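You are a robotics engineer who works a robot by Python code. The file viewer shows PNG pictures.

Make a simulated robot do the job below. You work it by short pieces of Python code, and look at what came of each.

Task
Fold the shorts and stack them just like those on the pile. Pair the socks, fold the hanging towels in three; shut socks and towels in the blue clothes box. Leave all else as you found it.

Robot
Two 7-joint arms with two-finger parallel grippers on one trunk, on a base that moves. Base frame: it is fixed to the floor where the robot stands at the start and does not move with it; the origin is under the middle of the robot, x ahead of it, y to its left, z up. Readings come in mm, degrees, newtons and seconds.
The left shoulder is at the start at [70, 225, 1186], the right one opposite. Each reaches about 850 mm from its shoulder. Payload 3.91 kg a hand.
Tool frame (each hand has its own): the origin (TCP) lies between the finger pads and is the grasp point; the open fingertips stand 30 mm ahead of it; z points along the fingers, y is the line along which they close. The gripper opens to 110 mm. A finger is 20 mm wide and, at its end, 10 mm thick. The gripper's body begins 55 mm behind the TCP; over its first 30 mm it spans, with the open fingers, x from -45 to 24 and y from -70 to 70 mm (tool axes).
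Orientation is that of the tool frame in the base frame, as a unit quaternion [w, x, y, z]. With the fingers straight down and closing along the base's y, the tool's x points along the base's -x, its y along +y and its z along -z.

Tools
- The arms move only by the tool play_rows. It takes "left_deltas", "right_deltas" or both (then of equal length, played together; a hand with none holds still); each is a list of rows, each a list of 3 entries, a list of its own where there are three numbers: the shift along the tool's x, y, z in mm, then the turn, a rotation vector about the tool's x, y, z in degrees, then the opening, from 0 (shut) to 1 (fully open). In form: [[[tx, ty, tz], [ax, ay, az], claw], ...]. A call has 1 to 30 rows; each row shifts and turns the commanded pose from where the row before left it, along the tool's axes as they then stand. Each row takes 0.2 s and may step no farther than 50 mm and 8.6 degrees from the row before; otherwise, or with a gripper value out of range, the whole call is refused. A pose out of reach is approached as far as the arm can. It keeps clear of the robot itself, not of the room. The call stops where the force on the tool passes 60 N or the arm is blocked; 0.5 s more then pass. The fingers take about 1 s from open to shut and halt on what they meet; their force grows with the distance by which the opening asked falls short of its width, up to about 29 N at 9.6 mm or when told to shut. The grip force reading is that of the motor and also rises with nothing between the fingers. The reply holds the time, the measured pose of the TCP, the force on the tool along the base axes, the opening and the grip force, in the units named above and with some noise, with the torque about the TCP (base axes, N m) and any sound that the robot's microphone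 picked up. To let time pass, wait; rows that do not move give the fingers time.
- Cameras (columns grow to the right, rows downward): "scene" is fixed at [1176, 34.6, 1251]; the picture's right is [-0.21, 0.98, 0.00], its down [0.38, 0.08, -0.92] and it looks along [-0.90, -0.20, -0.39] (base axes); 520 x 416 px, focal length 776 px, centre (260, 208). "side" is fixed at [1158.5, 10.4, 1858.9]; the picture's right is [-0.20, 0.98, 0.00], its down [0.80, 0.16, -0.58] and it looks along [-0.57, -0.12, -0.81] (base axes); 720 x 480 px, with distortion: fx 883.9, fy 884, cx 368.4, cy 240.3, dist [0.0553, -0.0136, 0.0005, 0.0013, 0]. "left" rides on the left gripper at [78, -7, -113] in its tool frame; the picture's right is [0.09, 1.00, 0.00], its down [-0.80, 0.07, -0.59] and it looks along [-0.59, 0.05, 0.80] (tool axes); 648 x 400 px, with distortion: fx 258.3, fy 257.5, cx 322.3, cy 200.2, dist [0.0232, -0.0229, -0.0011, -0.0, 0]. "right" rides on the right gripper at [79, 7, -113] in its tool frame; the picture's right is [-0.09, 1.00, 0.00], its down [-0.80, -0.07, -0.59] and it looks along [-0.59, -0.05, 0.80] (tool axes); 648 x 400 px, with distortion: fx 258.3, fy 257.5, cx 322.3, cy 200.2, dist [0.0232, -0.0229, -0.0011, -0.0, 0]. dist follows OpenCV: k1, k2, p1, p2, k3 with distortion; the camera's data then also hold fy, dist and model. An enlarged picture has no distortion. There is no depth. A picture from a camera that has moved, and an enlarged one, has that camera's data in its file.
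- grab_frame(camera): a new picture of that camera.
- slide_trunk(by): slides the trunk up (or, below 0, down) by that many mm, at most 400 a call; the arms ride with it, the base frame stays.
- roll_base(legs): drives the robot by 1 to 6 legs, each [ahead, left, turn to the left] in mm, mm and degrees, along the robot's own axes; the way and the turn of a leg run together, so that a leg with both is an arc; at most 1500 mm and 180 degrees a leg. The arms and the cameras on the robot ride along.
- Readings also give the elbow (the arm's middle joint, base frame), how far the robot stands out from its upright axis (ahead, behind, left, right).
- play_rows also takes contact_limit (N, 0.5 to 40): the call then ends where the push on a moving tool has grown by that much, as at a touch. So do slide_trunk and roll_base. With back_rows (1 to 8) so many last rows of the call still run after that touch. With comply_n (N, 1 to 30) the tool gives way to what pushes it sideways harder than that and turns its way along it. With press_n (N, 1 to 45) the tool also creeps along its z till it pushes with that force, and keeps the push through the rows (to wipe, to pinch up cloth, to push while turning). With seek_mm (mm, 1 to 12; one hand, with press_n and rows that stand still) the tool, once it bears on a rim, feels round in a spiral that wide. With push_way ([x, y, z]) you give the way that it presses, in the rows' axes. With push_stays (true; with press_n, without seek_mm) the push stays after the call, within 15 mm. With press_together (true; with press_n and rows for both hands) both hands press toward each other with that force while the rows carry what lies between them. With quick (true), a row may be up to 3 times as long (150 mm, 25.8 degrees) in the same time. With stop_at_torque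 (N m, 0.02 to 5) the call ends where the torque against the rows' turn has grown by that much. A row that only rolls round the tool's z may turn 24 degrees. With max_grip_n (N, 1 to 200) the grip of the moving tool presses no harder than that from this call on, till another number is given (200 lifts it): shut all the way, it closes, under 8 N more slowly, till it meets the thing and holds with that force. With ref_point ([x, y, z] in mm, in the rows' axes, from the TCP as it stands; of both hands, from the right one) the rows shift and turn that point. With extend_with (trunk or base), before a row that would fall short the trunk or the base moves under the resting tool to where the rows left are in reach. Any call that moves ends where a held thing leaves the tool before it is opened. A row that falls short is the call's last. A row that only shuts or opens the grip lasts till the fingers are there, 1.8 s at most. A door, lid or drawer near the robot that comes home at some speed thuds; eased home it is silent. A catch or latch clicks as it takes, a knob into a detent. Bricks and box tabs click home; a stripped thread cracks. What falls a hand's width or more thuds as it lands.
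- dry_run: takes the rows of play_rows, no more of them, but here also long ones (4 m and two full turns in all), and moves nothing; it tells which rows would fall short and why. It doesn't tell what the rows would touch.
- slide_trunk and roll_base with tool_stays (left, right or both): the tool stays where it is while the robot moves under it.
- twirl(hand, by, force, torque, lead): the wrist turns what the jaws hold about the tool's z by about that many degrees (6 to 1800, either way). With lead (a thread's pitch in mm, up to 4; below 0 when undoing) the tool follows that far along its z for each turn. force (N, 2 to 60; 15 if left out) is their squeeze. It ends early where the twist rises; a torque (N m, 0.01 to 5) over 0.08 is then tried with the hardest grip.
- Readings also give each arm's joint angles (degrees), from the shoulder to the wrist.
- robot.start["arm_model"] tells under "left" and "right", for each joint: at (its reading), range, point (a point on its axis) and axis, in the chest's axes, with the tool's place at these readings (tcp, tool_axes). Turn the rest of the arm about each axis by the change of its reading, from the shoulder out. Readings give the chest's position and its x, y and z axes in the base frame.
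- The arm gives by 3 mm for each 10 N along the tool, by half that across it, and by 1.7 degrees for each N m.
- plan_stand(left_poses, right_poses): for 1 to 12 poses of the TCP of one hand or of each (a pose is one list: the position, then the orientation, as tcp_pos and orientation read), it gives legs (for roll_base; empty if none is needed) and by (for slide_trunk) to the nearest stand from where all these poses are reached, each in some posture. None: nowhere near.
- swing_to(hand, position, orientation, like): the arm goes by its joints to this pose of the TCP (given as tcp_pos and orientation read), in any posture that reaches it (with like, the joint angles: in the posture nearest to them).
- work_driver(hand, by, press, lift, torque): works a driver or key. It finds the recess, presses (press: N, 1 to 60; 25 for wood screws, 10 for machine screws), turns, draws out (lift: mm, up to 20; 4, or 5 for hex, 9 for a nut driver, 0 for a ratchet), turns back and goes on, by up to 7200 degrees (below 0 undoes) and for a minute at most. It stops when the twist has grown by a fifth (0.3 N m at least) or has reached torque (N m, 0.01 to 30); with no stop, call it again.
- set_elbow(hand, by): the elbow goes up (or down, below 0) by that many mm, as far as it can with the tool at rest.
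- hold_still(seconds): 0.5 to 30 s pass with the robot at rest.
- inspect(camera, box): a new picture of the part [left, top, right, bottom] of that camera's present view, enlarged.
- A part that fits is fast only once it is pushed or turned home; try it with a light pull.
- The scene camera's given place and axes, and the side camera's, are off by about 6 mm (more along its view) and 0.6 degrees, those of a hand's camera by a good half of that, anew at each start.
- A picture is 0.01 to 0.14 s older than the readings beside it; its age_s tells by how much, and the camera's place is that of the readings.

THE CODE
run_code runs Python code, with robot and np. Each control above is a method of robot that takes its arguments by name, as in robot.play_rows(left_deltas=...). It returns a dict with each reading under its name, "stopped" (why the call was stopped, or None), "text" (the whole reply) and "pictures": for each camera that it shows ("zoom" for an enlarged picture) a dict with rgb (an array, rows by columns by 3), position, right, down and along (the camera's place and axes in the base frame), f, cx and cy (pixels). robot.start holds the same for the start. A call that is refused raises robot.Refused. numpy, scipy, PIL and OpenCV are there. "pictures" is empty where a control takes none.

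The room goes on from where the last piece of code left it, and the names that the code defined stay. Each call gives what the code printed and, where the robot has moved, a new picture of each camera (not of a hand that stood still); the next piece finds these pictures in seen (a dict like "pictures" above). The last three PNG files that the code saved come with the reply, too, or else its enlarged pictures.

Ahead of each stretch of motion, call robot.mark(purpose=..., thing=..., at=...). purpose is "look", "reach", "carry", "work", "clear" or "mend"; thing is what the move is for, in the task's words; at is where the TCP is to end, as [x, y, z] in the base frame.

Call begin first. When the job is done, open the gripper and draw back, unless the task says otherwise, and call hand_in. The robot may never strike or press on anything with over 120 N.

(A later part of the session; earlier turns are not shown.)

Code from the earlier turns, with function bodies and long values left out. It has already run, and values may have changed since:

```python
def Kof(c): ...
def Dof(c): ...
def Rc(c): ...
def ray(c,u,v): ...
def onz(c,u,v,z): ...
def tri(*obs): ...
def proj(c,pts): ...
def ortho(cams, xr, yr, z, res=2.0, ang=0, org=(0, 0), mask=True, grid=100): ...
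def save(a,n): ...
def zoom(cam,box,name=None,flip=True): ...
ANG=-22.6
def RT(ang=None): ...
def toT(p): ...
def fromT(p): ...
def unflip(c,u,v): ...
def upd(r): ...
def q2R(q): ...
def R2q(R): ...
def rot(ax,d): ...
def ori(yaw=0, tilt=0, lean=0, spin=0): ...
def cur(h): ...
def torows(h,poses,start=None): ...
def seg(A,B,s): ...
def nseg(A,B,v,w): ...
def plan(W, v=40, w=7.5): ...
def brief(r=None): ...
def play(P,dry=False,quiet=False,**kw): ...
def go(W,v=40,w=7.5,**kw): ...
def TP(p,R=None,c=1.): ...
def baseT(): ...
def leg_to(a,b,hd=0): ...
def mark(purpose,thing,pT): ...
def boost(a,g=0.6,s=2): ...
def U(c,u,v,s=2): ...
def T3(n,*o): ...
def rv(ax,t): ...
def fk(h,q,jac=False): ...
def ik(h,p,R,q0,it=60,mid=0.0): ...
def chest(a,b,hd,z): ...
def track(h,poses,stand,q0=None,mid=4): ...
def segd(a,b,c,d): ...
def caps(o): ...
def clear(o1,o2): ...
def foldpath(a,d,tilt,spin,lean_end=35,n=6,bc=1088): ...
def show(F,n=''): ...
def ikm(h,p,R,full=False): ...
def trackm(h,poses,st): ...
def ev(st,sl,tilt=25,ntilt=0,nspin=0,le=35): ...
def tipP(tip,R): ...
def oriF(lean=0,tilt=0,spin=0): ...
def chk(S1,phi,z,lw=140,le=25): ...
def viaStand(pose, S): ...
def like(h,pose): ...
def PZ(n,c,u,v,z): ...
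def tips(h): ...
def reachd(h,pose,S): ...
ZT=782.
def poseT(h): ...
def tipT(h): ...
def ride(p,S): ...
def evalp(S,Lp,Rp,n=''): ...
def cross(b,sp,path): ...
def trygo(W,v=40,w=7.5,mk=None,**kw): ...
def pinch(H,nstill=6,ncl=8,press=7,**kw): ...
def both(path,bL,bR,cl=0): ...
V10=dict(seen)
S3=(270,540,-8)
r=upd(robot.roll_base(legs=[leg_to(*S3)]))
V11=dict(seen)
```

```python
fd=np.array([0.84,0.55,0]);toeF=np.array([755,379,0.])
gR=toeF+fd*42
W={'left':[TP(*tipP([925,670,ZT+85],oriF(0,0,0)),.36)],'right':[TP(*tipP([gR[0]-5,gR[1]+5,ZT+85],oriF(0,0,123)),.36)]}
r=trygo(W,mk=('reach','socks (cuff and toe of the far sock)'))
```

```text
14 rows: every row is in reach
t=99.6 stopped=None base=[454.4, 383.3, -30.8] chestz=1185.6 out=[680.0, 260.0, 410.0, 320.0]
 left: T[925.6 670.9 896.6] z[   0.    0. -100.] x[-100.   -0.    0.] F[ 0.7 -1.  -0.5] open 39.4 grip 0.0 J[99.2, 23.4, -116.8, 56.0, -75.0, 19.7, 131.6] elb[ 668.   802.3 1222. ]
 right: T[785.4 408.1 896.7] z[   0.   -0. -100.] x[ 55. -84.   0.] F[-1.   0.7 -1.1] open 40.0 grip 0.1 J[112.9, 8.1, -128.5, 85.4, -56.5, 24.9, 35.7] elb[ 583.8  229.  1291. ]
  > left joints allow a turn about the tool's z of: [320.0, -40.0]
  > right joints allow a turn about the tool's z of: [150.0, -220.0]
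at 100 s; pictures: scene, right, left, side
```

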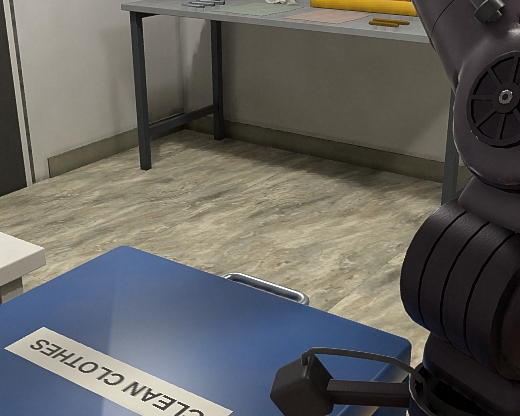

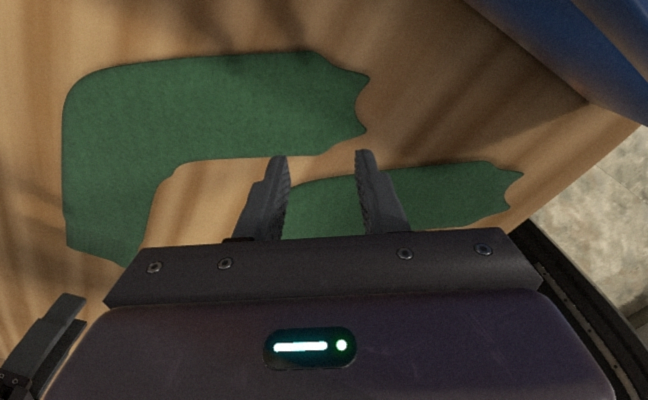

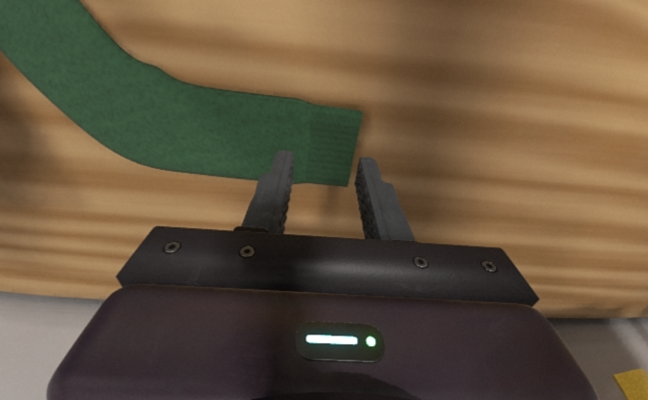

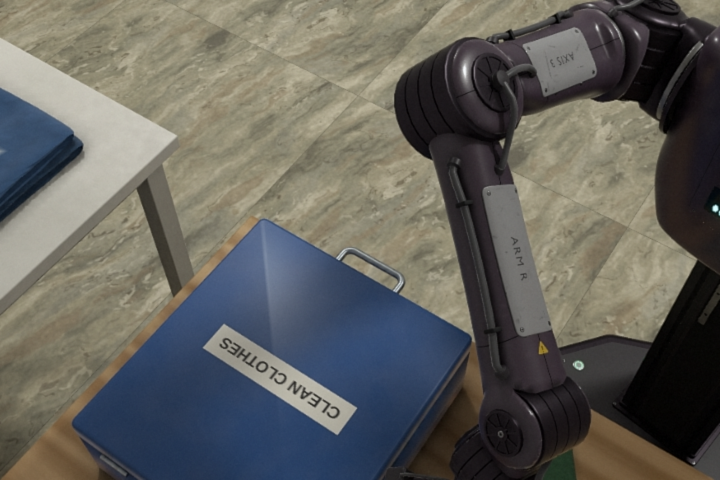

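```python
V12=dict(seen)
c1=PZ('cuff near',V12['left'],361,112,785);c2=PZ('cuff far',V12['left'],348,186,785)
t1=PZ('toe1',V12['right'],369,77,785);t2=PZ('toe2',V12['right'],366,133,785)
n1=PZ('near toe1',V12['right'],523,173,785);n2=PZ('near toe2',V12['right'],511,208,785)
PZ('box base',V12['right'],586,103,ZT);PZ('box base',V12['right'],480,12,ZT)
cuffF=(c1+c2)/2;toeF=(t1+t2)/2
def Rtoe(sp): return oriF(0,0,sp)@rot('y',8)
gL=tipP([cuffF[0],cuffF[1]-32,ZT+11],oriF(0,0,0));g=toeF+fd*43;gR=tipP([g[0],g[1],ZT+12],Rtoe(123));print(gL[0],gR[0])
W={'left':[TP(gL[0]+[0,0,20],gL[1],.36),TP(*gL,.36),TP(gL[0]-[0,0,10],gL[1],.36)],'right':[TP(gR[0]+[0,0,20],gR[1],.36),TP(*gR,.36),TP(gR[0]-[0,0,10],gR[1],.36)]}
go(W,v=[25,10,10],dry=True)
```

```text
cuff near [915.9 702.8 785. ]
cuff far [992.4 702.8 785. ]
toe1 [768.9 360.5 785. ]
toe2 [744.9 400.5 785. ]
near toe1 [582.4 362.  785. ]
near toe2 [554.9 398.  785. ]
box base [590.9 289.  782. ]
box base [722.3 287.9 782. ]
[954.2 670.8 823. ] [790.7 407.7 823.7]
6 rows: every row is in reach
at 100 s; pictures: scene, side
```

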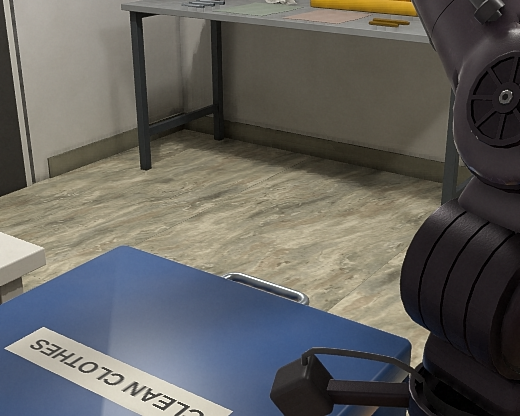

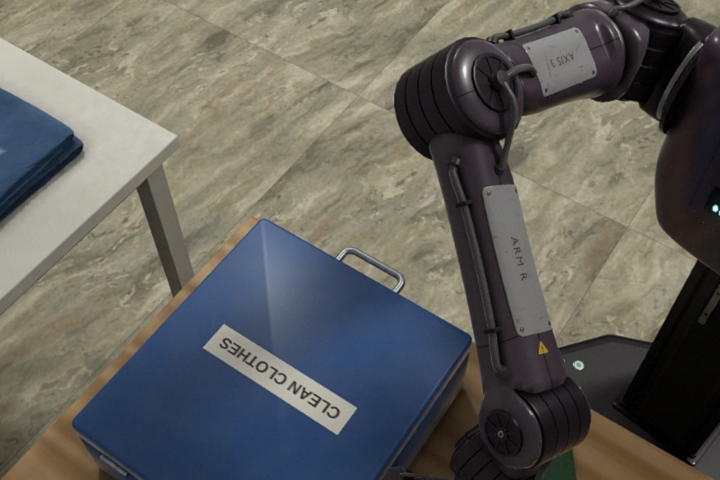

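```python
W={h:L[:2] for h,L in W.items()}
mark('reach','socks (cuff and toe of the far sock)',gL[0]);r=go(W,v=[25,10],quiet=True)
mark('work','socks (pinch)',gL[0]-[0,16,10])
r=pinch({'left':([0,0,0],[0,-16,0]),'right':([0,0,0],fd*16)},nstill=6,ncl=5,press=7);print(tips('left'),tips('right'))
```

```text
t=105.2 stopped=None base=[454.4, 383.3, -30.8] chestz=1186.3 out=[700.0, 260.0, 330.0, 290.0]
 left: T[953.9 655.6 812.2] z[   0.    1. -100.] x[-100.   -0.   -0.] F[1.4 1.7 6.6] open 3.8 grip 22.5 J[86.0, 8.1, -123.5, 28.0, -68.4, 26.8, 124.9] elb[ 673.7  723.6 1155. ]
 right: T[805.2 415.  813. ] z[  7. -12. -99.] x[ 54. -83.  13.] F[-2.4 -0.3  7.2] open 3.2 grip 29.1 J[98.7, 0.5, -128.2, 72.1, -60.0, 12.9, 32.1] elb[ 607.5  265.9 1220. ]
  > left joints allow a turn about the tool's z of: [320.0, -60.0]
  > right joints allow a turn about the tool's z of: [150.0, -210.0]
[array([954. , 653.9, 782.2]), array([954. , 657.7, 782.2])] [array([808.7, 412.4, 783.3]), array([806. , 410.7, 783.3])]
at 105 s; pictures: scene, right, left, side
```

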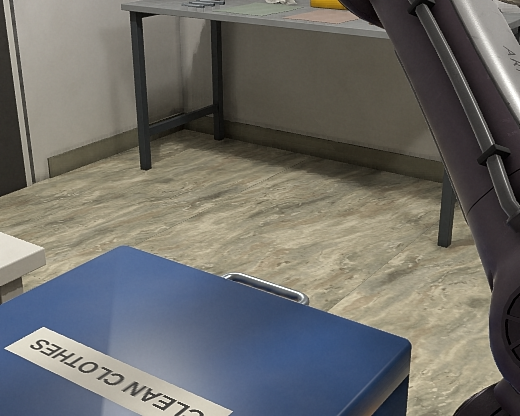

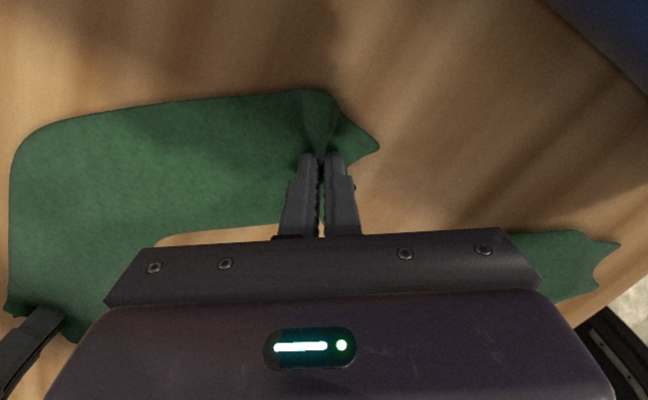

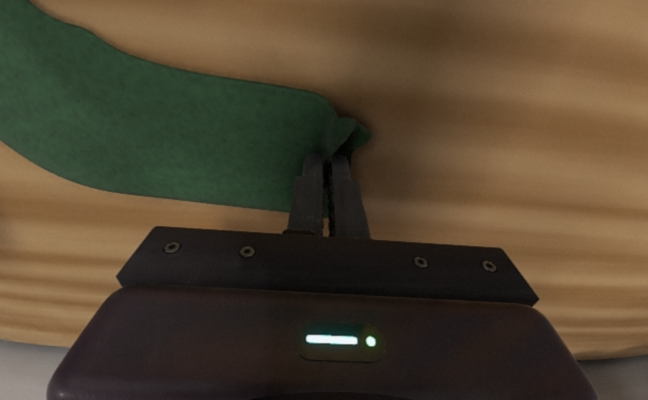

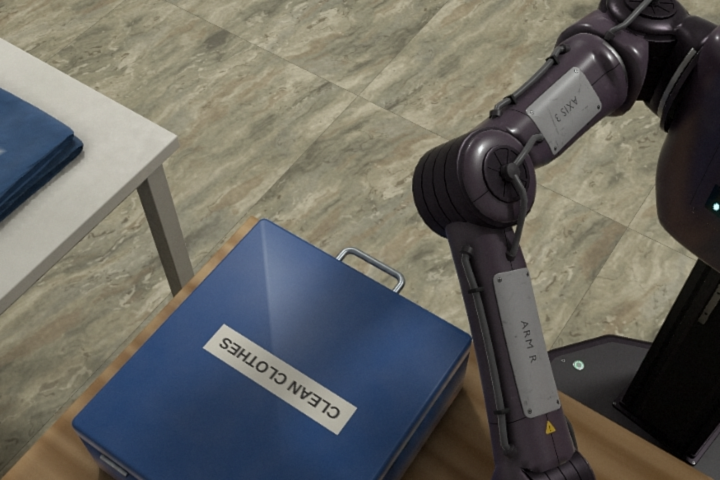

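```python
sL=tipT('left');sR=tipT('right');eLp=np.array([744.5,669,ZT]);eRp=np.array([617.5,414,ZT])
sL[2]=sR[2]=ZT
steps=[(0,[0,0,18]),(.15,[0,-4,88]),(.45,[0,-20,112]),(1,[67,-28,100]),(1,[30,-13,55]),(1,[6,-3,22]),(1,[0,0,11])]
W={'left':[TP(*tipP(sL+(eLp-sL)*s+d,oriF(0,0,3*s)),0) for s,d in steps],'right':[TP(*tipP(sR+(eRp-sR)*s+d,Rtoe(123+3*s)),0) for s,d in steps]}
r=trygo(W,v=[10,25,28,25,20,15,8],mk=('carry','socks (far sock onto its mate)'));print(tipT('left'),tipT('right'))
```

```text
20 rows: every row is in reach
t=110.3 stopped=None base=[454.4, 383.3, -30.8] chestz=1186.3 out=[500.0, 260.0, 500.0, 340.0]
 left: T[744.6 668.1 820. ] z[  -0.   -1. -100.] x[-100.   -5.    0.] F[-0.  -1.   0.9] open 3.8 grip 22.5 J[95.8, 45.0, -117.1, 105.3, -66.3, -1.8, 159.9] elb[ 626.8  906.5 1200. ]
 right: T[615.  417.  818.5] z[  9. -11. -99.] x[ 58. -80.  14.] F[ 1.7  0.5 -0.2] open 3.2 grip 29.2 J[102.7, 11.8, -124.1, 117.0, -63.2, -7.4, 57.1] elb[ 593.2  209.  1241. ]
  > left joints allow a turn about the tool's z of: [340.0, -10.0]
  > right joints allow a turn about the tool's z of: [120.0, -240.0]
[744.6 667.8 790. ] [617.6 413.6 788.8]
at 110 s; pictures: scene, right, left, side
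```

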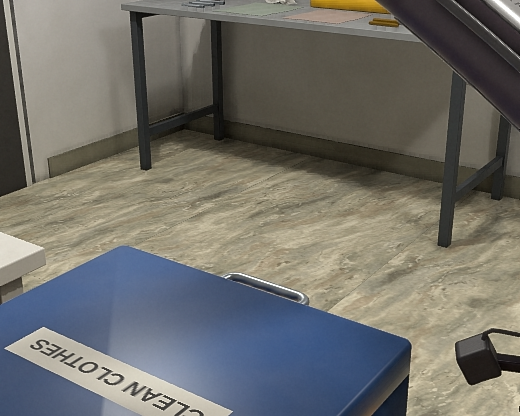

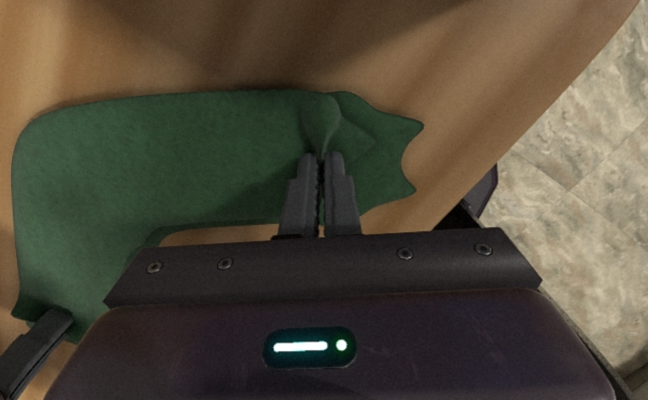

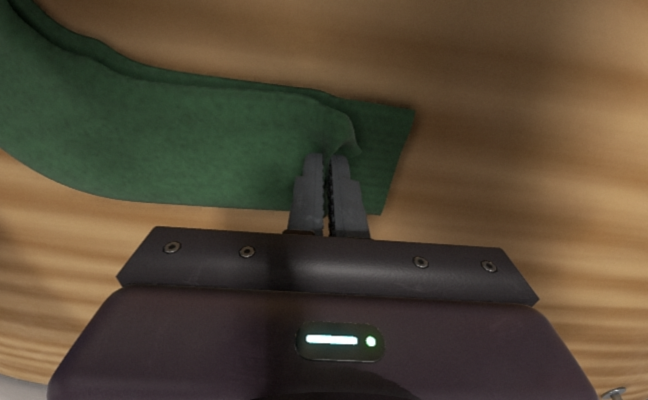

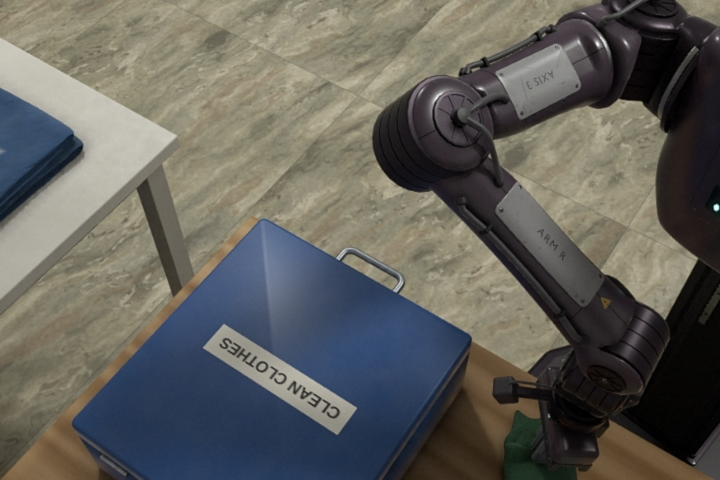

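```python
fn=np.array([.81,.59,0]);bl=np.array([0,1.,0]);Z=np.array([0,0,1.])
W={'left':[TP(*tipP(eLp+bl*8+Z*11,oriF(0,0,3)),.18),TP(*tipP(eLp+bl*18+Z*12,oriF(0,0,3)),.36),TP(*tipP(eLp+bl*62+Z*13,oriF(0,0,2)),.36),TP(*tipP(eLp+bl*35+Z*70,oriF(0,0,0)),.45)],
   'right':[TP(*tipP(eRp-fn*8+Z*11,Rtoe(126)),.18),TP(*tipP(eRp-fn*18+Z*12,Rtoe(126)),.36),TP(*tipP(eRp-fn*62+Z*13,Rtoe(126)),.36),TP(*tipP(eRp-fn*30+Z*110,Rtoe(122)),.45)]}
r=trygo(W,v=[4,5,12,25],mk=('clear','socks'))
```

```text
15 rows: every row is in reach
t=114.5 stopped=None base=[454.4, 383.3, -30.8] chestz=1185.9 out=[490.0, 260.0, 530.0, 380.0]
 left: T[744.7 704.7 881.7] z[  -0.    0. -100.] x[-100.   -1.    0.] F[-1.1 -1.1  0. ] open 49.9 grip 0.0 J[105.0, 52.6, -116.3, 110.7, -73.5, 3.4, 155.2] elb[ 598.1  938.9 1228. ]
 right: T[590.9 400.4 921.9] z[  7. -12. -99.] x[ 52. -84.  14.] F[-0.  -1.3 -1.7] open 50.5 grip 0.0 J[116.6, 20.3, -114.2, 130.4, -70.6, 6.7, 65.9] elb[ 556.6  172.1 1308. ]
  > left joints allow a turn about the tool's z of: [330.0, -20.0]
  > right joints allow a turn about the tool's z of: [110.0, -250.0]
at 115 s; pictures: scene, right, left, side
```

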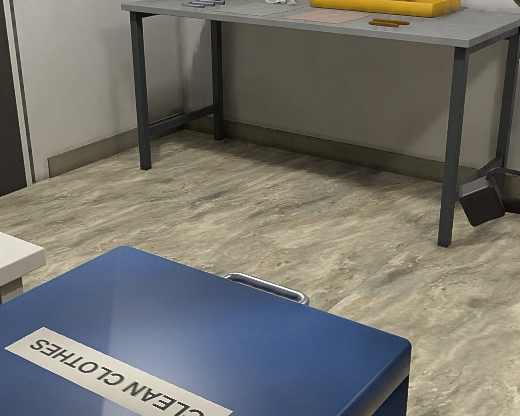

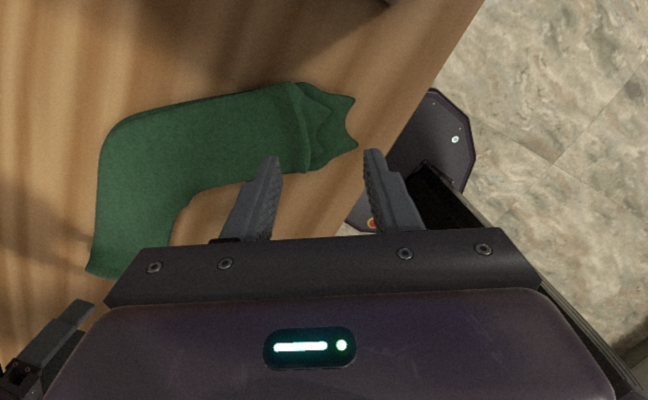

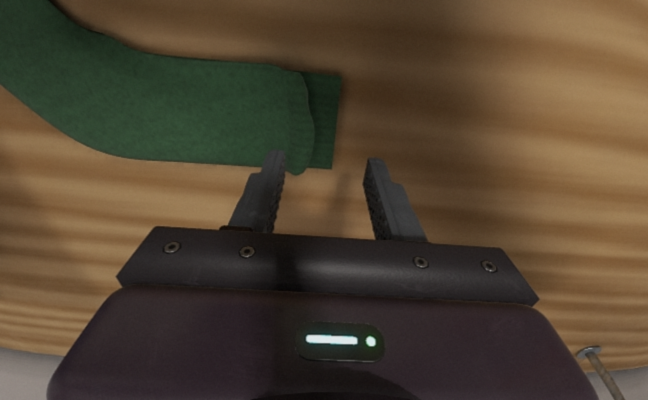

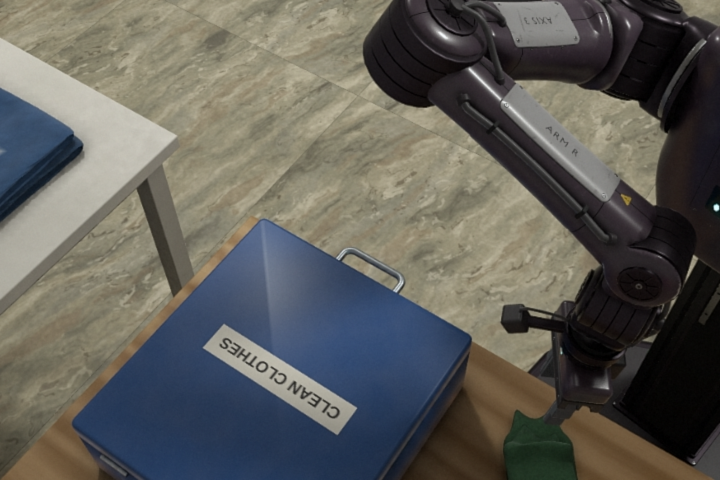

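```python
V13=dict(seen)
save(boost(zoom('left',[220,50,370,190])['rgb'],.6),'z1.png');save(boost(zoom('right',[230,65,380,190])['rgb'],.6),'z2.png')
save(np.hstack([ortho([V13['left']],(520,840),(330,760),787,.7,ang=ANG,grid=50),ortho([V13['right']],(520,840),(330,760),787,.7,ang=ANG,grid=50)]),'o.png')
```

```text
at 115 s; pictures: z1.png, z2.png, o.png
```

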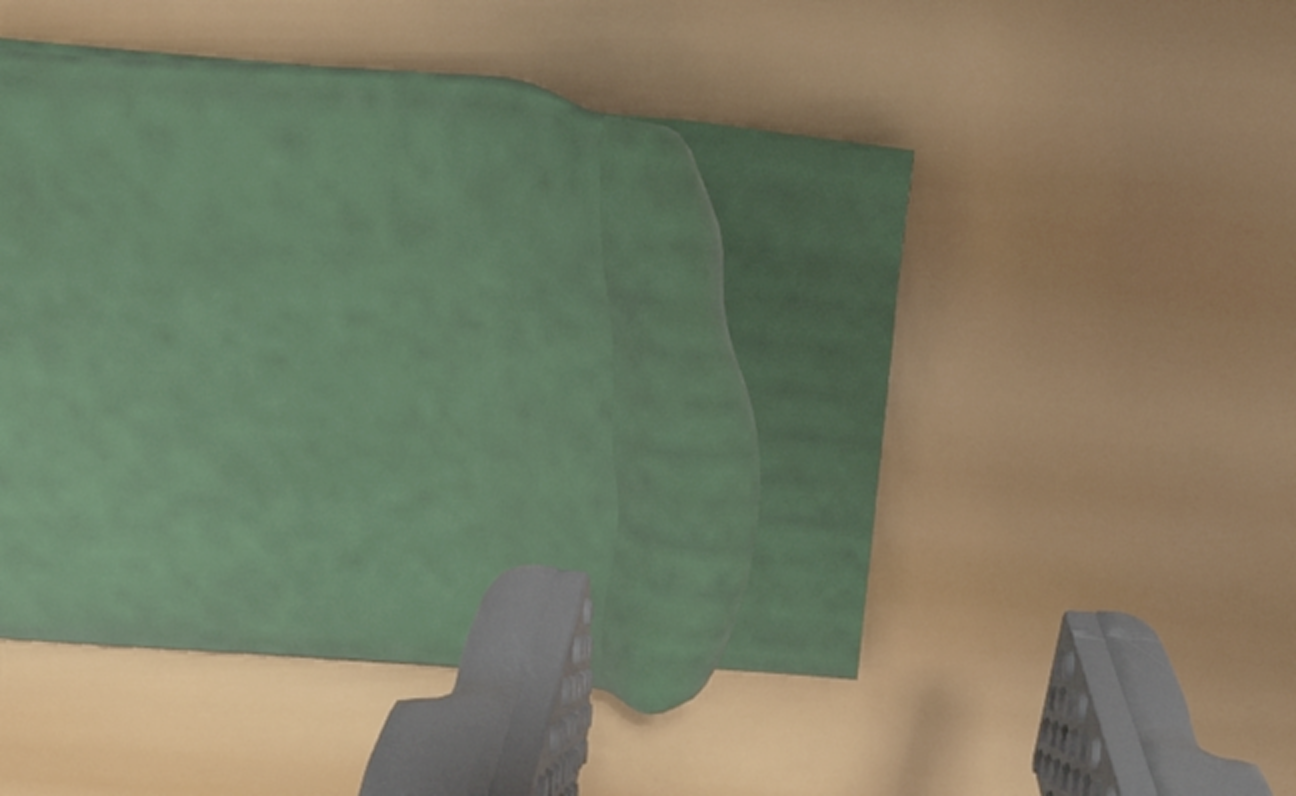

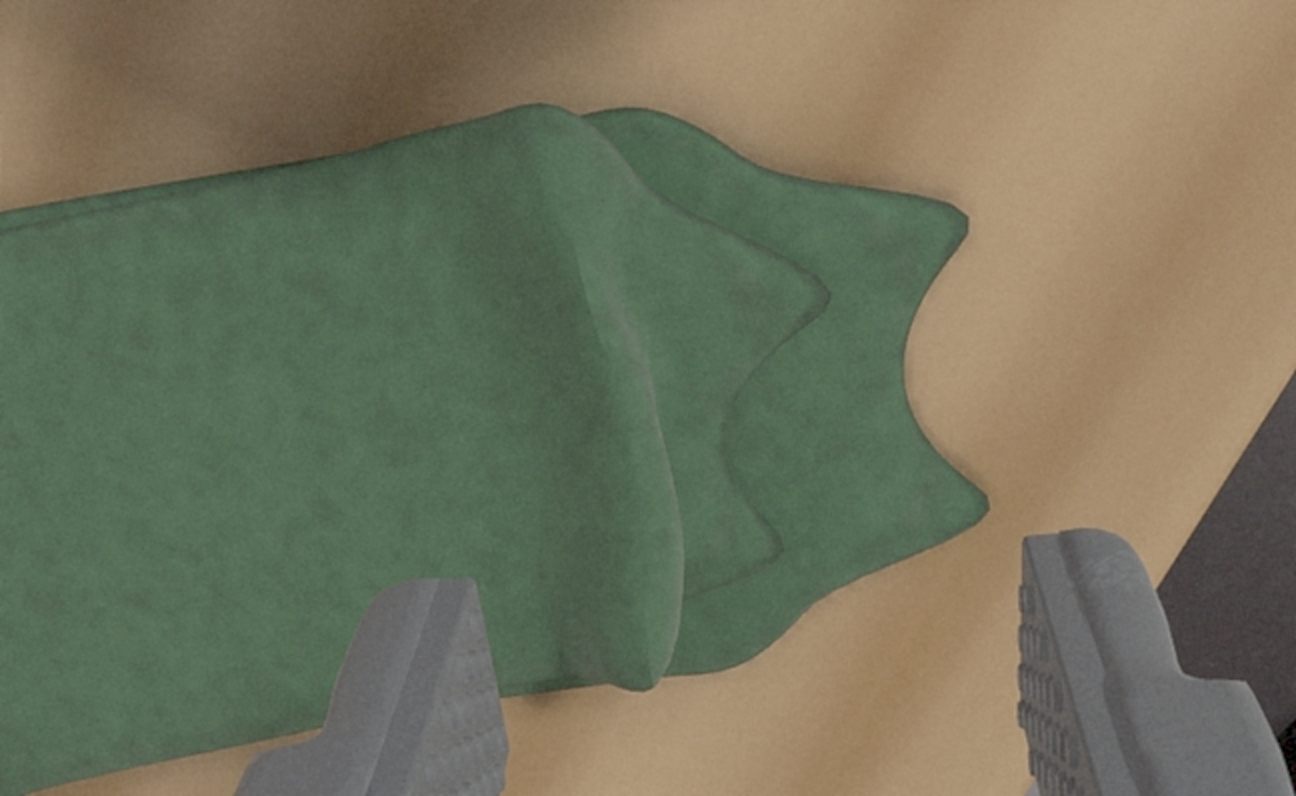

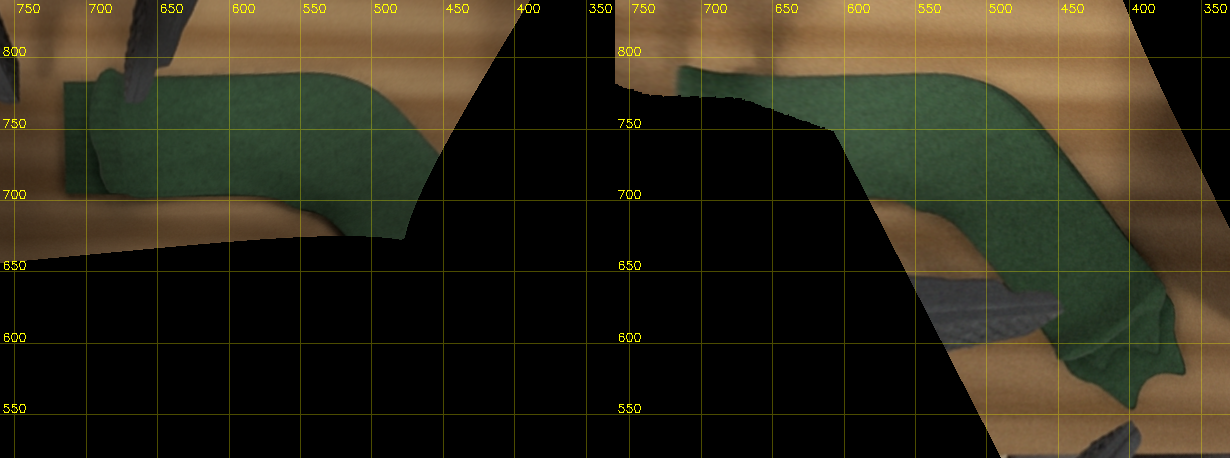

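```python
def Rs(sp,th=0,ph=0): return oriF(0,0,sp)@rot('x',-th)@rot('y',ph)
hp=np.array([733,513,ZT])
W={'right':[TP(*tipP(hp+[-10,-8,60],Rs(150)),.55),TP(*tipP(hp+Z*14,Rs(153)),.55)],
   'left':[TP(*tipP([735,760,ZT+120],oriF(0,0,-20)),.5),TP(*tipP([730,790,ZT+150],oriF(0,0,-30)),.5)]}
r=trygo(W,v=[35,18],mk=('reach','socks (heels of the pair)'),quiet=True)
mark('work','socks (pinch both at the heel)',hp+Z*32)
r=pinch({'right':([0,0,0],[0,0,0])},nstill=6,ncl=8,press=8);print(tips('right'))
```

```text
9 rows: every row is in reach
t=125.8 stopped=None base=[454.4, 383.3, -30.8] chestz=1185.3 out=[560.0, 260.0, 570.0, 280.0]
 left: T[729.4 789.8 962.5] z[   0.   -0. -100.] x[-87.  50.  -0.] F[-0.9 -0.9 -2.2] open 53.9 grip 0.0 J[127.0, 67.5, -125.1, 116.6, -83.4, 11.5, 113.9] elb[ 524.7  992.9 1255. ]
 right: T[734.  513.5 814.1] z[  -0.   -0. -100.] x[ 89. -45.  -0.] F[0.4 0.2 7.9] open 8.1 grip 6.3 J[100.6, -5.2, -125.3, 81.4, -55.5, 15.4, 16.7] elb[ 607.8  296.3 1229. ]
  > right joints allow a turn about the tool's z of: [170.0, -200.0]
[array([735.8, 517. , 784.1]), array([732.1, 509.8, 784.1])]
at 126 s; pictures: scene, right, left, side
```

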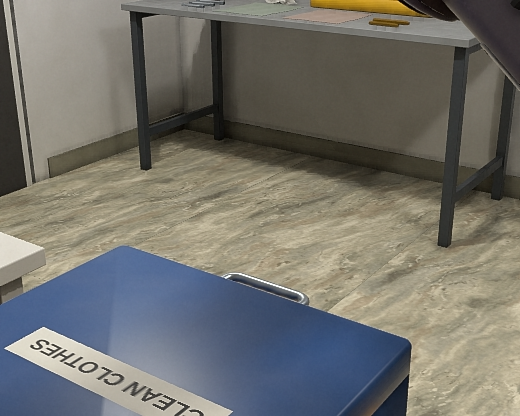

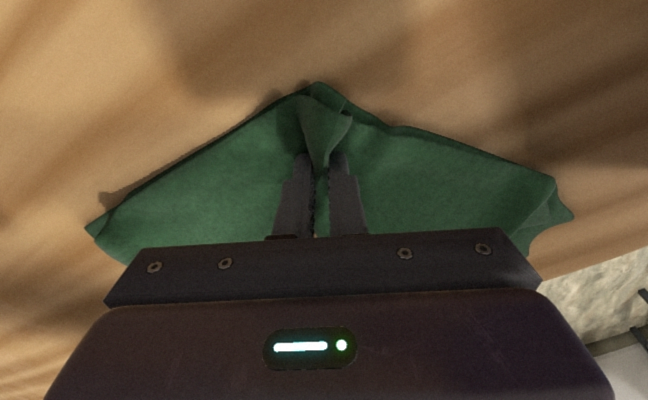

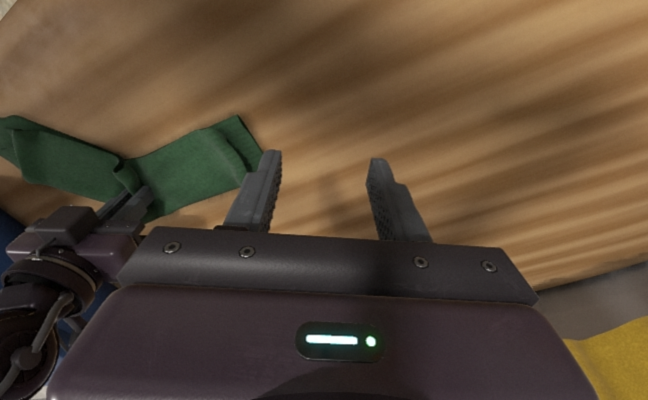

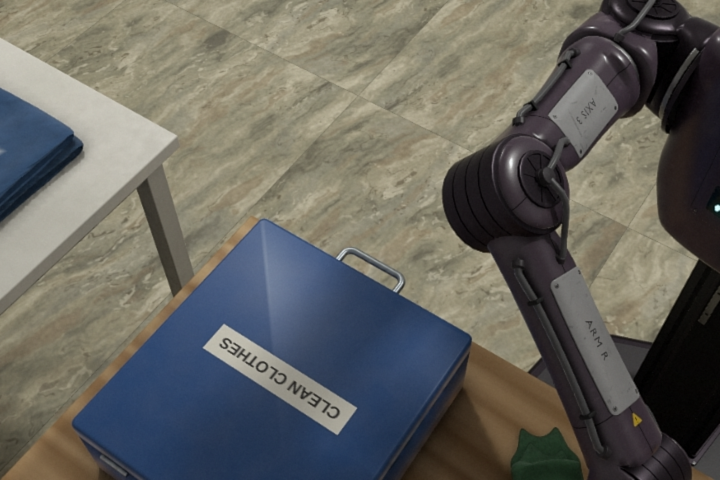

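```python
u=-fn;pf=np.array([770,515,ZT])
W={'right':[TP(*tipP(hp+Z*20,Rs(153)),0),TP(*tipP(hp+[-30,-25,120],Rs(153,5)),0),TP(*tipP(pf+u*200+Z*215,Rs(153,12)),0)]}
r=trygo(W,v=[10,28,30],mk=('work','socks (fold the pair)'))
c=robot.grab_frame(camera='left')['pictures']['left'];save(boost(c['rgb'],.7),'z1.png')
```

```text
12 rows: every row is in reach
t=128.7 stopped=None base=[454.4, 383.3, -30.8] chestz=1185.0 out=[460.0, 260.0, 570.0, 360.0]
 left: T[729.5 789.5 962.6] z[   0.   -0. -100.] x[-87.  50.  -0.] F[ 0.2 -0.2 -0.6] open 53.9 grip 0.1 J[127.0, 67.5, -125.1, 116.5, -83.5, 11.5, 113.7] elb[ 523.4  993.4 1254. ]
 right: T[ 609.9  400.8 1023.2] z[ -9. -19. -98.] x[ 89. -45.   0.] F[ 0.3  1.  -1.1] open 7.8 grip 5.6 J[136.3, 16.3, -115.6, 120.9, -70.2, 37.9, 24.9] elb[ 507.4  199.3 1391. ]
  > right joints allow a turn about the tool's z of: [150.0, -210.0]
at 130 s; pictures: scene, right, side, z1.png
```

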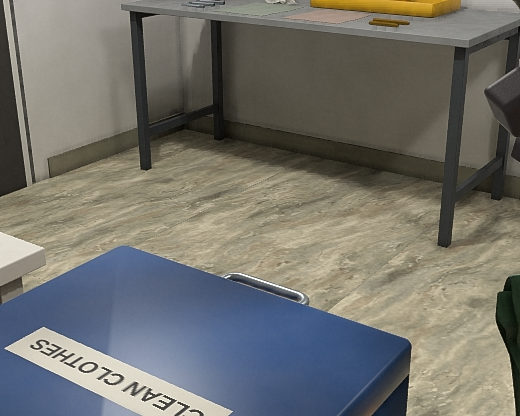

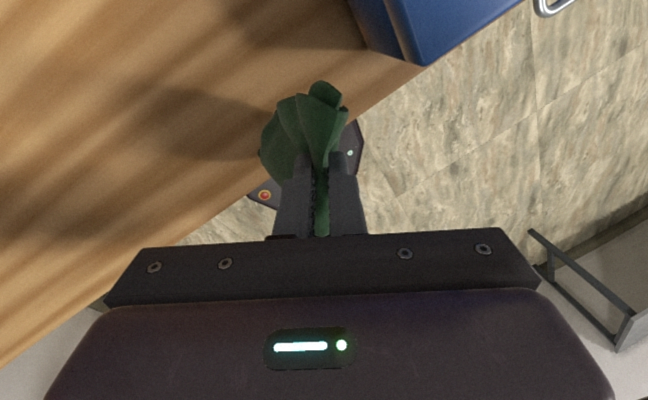

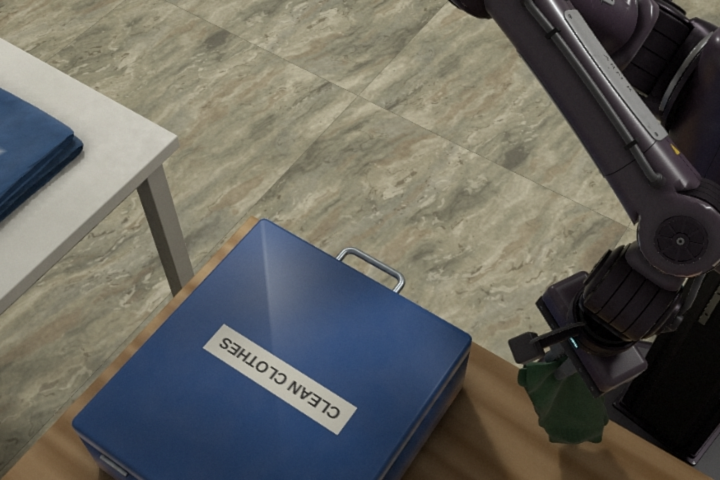

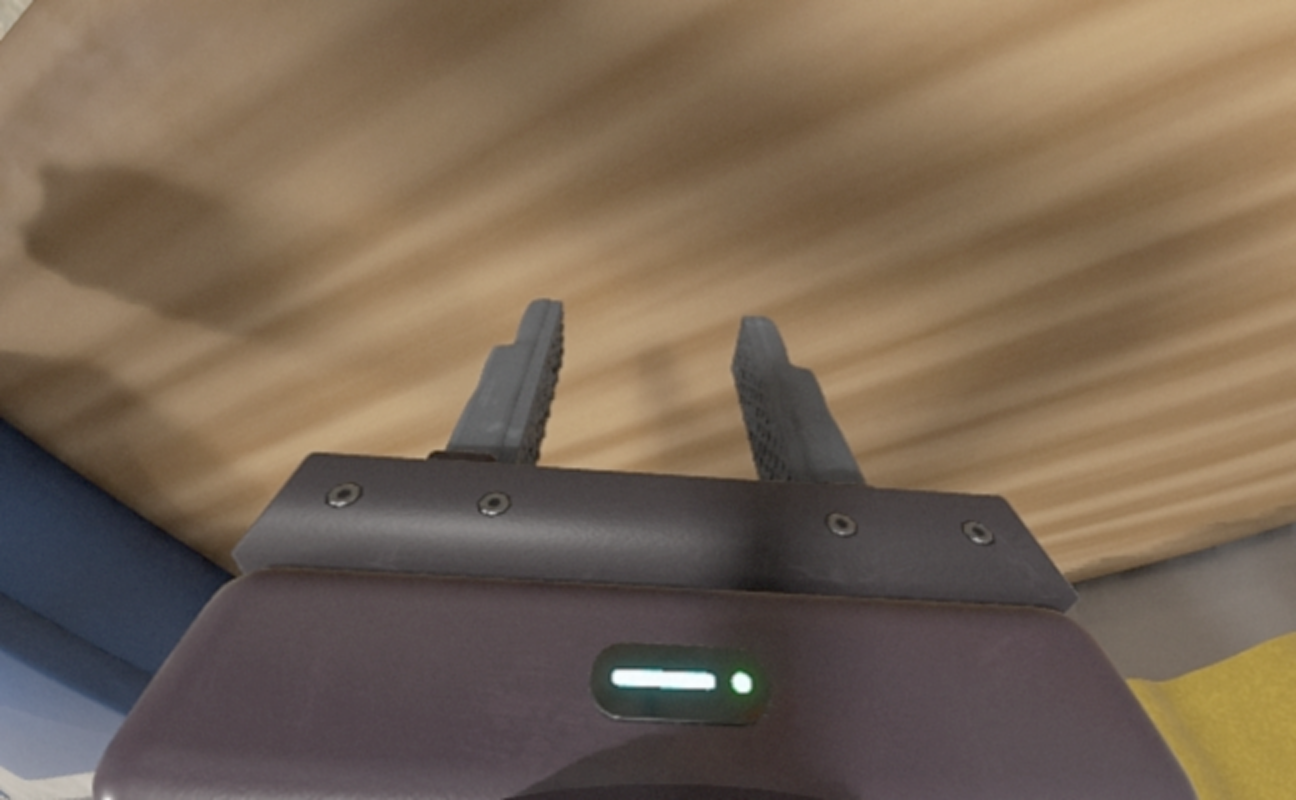

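```python
z=zoom('side',[480,330,660,470]);save(boost(z['rgb'],.55),'z1.png')
z2=zoom('right',[240,60,400,200]);save(boost(z2['rgb'],.55),'z2.png')
print(proj(z,[fromT(tipT('right')-Z*k) for k in(0,100,150,180,211)])*2)
```

```text
[[687.8 473. ]
 [580.5 733.6]
 [533.  849. ]
 [506.2 914.1]
 [479.8 978.4]]
at 131 s; pictures: z1.png, z2.png
```

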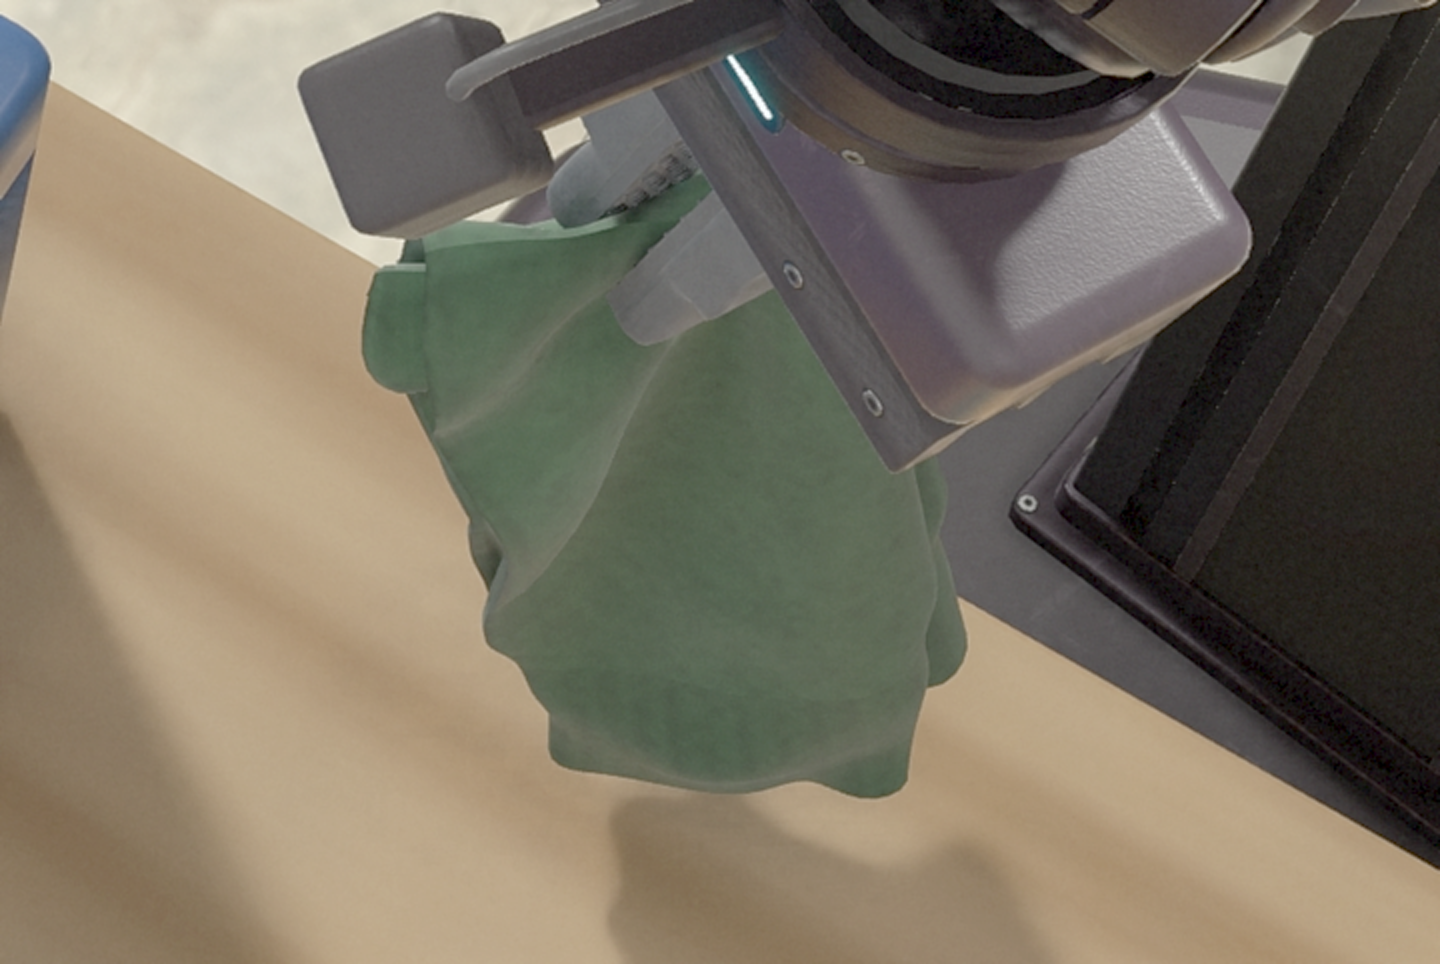

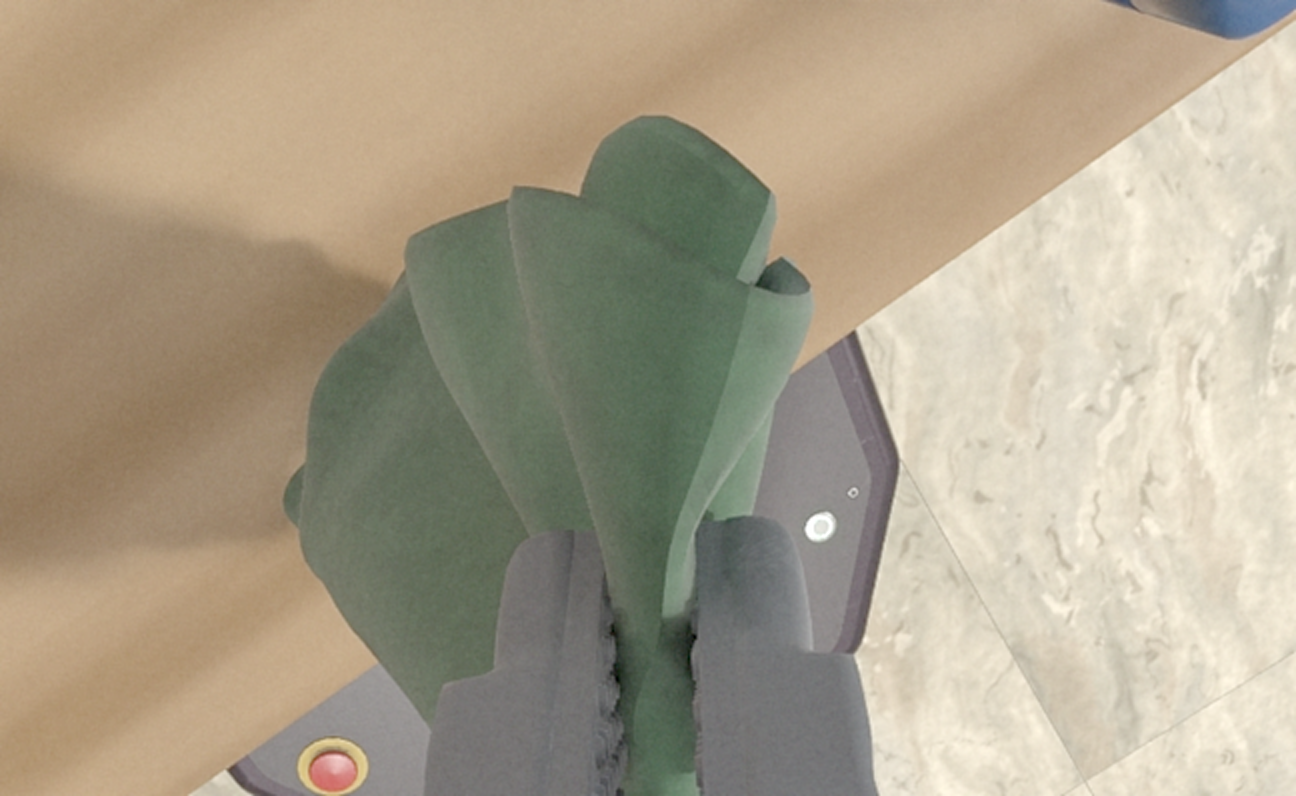

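```python
path=[(190,165,15),(145,145,20),(95,112,25),(48,66,30),(14,32,34),(0,19,35)]
W={'right':[TP(*tipP(pf+u*s+Z*H,Rs(153,th)),0) for s,H,th in path]}
r=trygo(W,v=[20,18,20,20,16,10],mk=('work','socks (fold the pair)'))
c=robot.grab_frame(camera='left')['pictures']['left'];save(boost(zoom('left',[0,60,260,300])['rgb'],.6),'z1.png')
```

```text
20 rows: right hand would fall short: row 11, 12, 13, 14, 15, 16, 17, 18, 19, 20 (row 11: the arm would meet the robot's body; short by 17.0 mm and 1.0 degrees; no clear posture reaches the last pose from here; it does with the base 141.0 mm ahead and 141.0 to the left; it does with the tool turned by [19.0, -23.0, 0.0] degrees about the base axes; with extend_with the robot looks for a place from which the rows are in reach)
NOT MOVED
at 131 s; pictures: scene, side, z1.png
```

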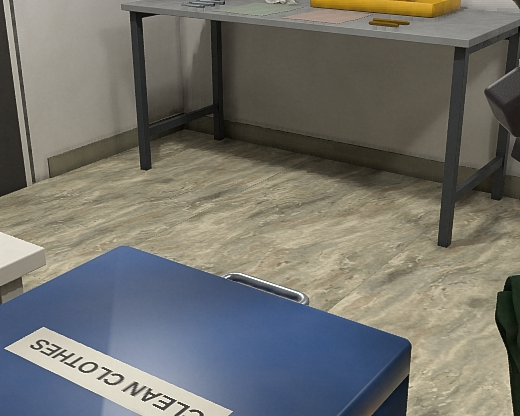

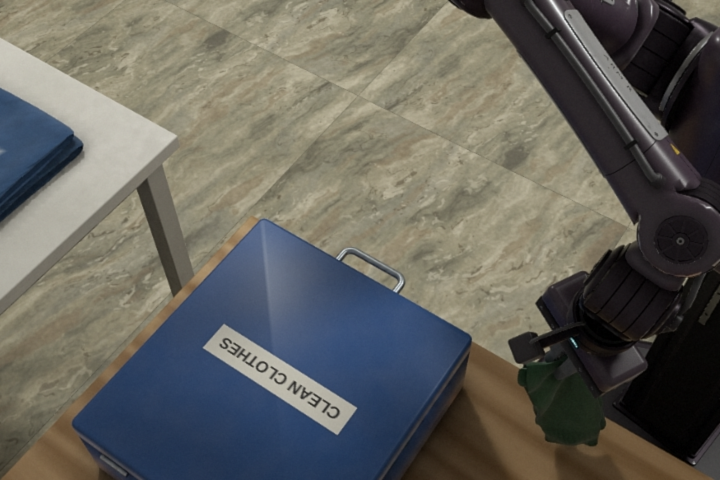

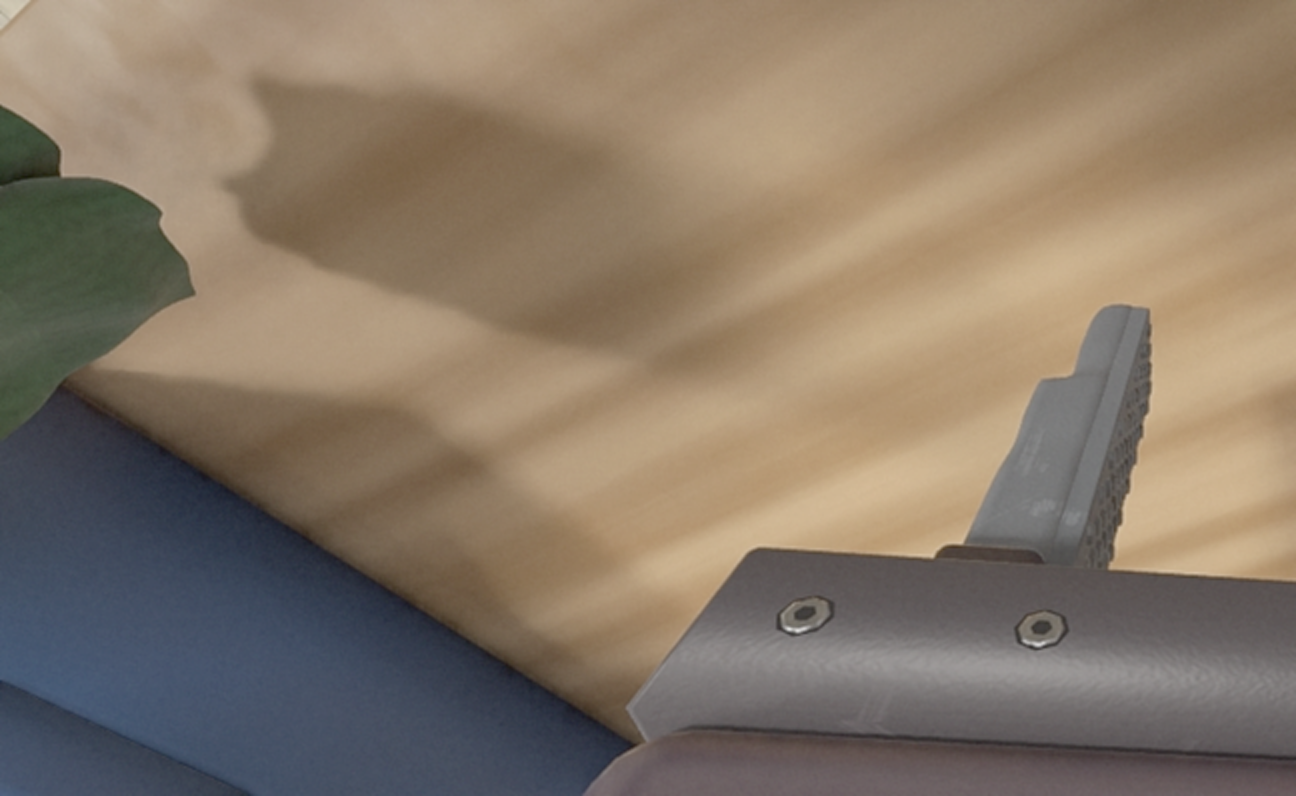

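```python
u=np.array([-.91,-.41,0]);pf=np.array([780,468,ZT])
path=[(186,165,12,148),(143,145,14,144),(95,112,15,141),(48,66,16,141),(14,32,17,141),(0,19,17,141)]
W={'right':[TP(*tipP(pf+u*s+Z*H,Rs(sp,th)),0) for s,H,th,sp in path]}
r=trygo(W,v=[20,18,20,20,16,10],mk=('work','socks (fold the pair)'))
if r: save(boost(zoom('left',[0,60,260,300])['rgb'],.6),'z1.png')
```

```text
19 rows: right hand would fall short: row 19 (row 19: the arm would meet the robot's body; short by 10.0 mm and 0.0 degrees; the last pose is in reach with the trunk moved by -50.0 mm; with extend_with the robot looks for a place from which the rows are in reach)
NOT MOVED
at 131 s; pictures: scene, side
```

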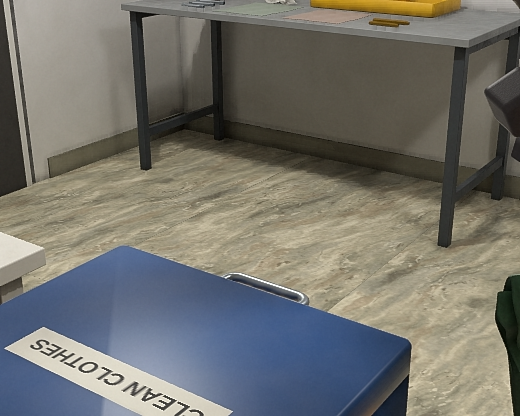

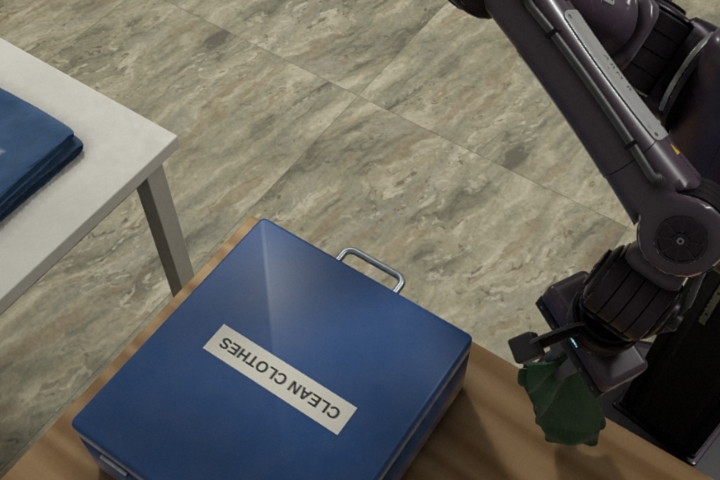

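```python
u=np.array([-.98,-.2,0]);pf=np.array([785,432,ZT])
path=[(180,165,12,140),(140,145,15,133),(95,112,17,129),(48,66,18,129),(14,32,19,129),(0,19,19,129)]
W={'right':[TP(*tipP(pf+u*s+Z*H,Rs(sp,th)),0) for s,H,th,sp in path]}
r=trygo(W,v=[20,18,20,20,16,10],mk=('work','socks (fold the pair)'))
if r: save(boost(zoom('left',[0,60,260,300])['rgb'],.6),'z1.png')
```

```text
19 rows: every row is in reach
t=135.5 stopped=None base=[454.4, 383.3, -30.8] chestz=1184.6 out=[630.0, 260.0, 580.0, 290.0]
 left: T[729.9 789.9 962.3] z[   0.   -0. -100.] x[-87.  50.  -0.] F[0.2 0.5 0.5] open 53.9 grip 0.1 J[127.1, 67.5, -125.0, 116.8, -83.6, 11.5, 114.0] elb[ 523.4  993.4 1254. ]
 right: T[792.9 440.  827.7] z[-25. -21. -95.] x[ 63. -78.   0.] F[-0.3  0.7 -0.6] open 7.8 grip 5.5 J[96.8, -20.9, -146.3, 46.3, -68.3, 50.1, 17.3] elb[ 601.   372.6 1201. ]
  > right joints allow a turn about the tool's z of: [50.0, -190.0]
at 136 s; pictures: scene, right, side, z1.png
```

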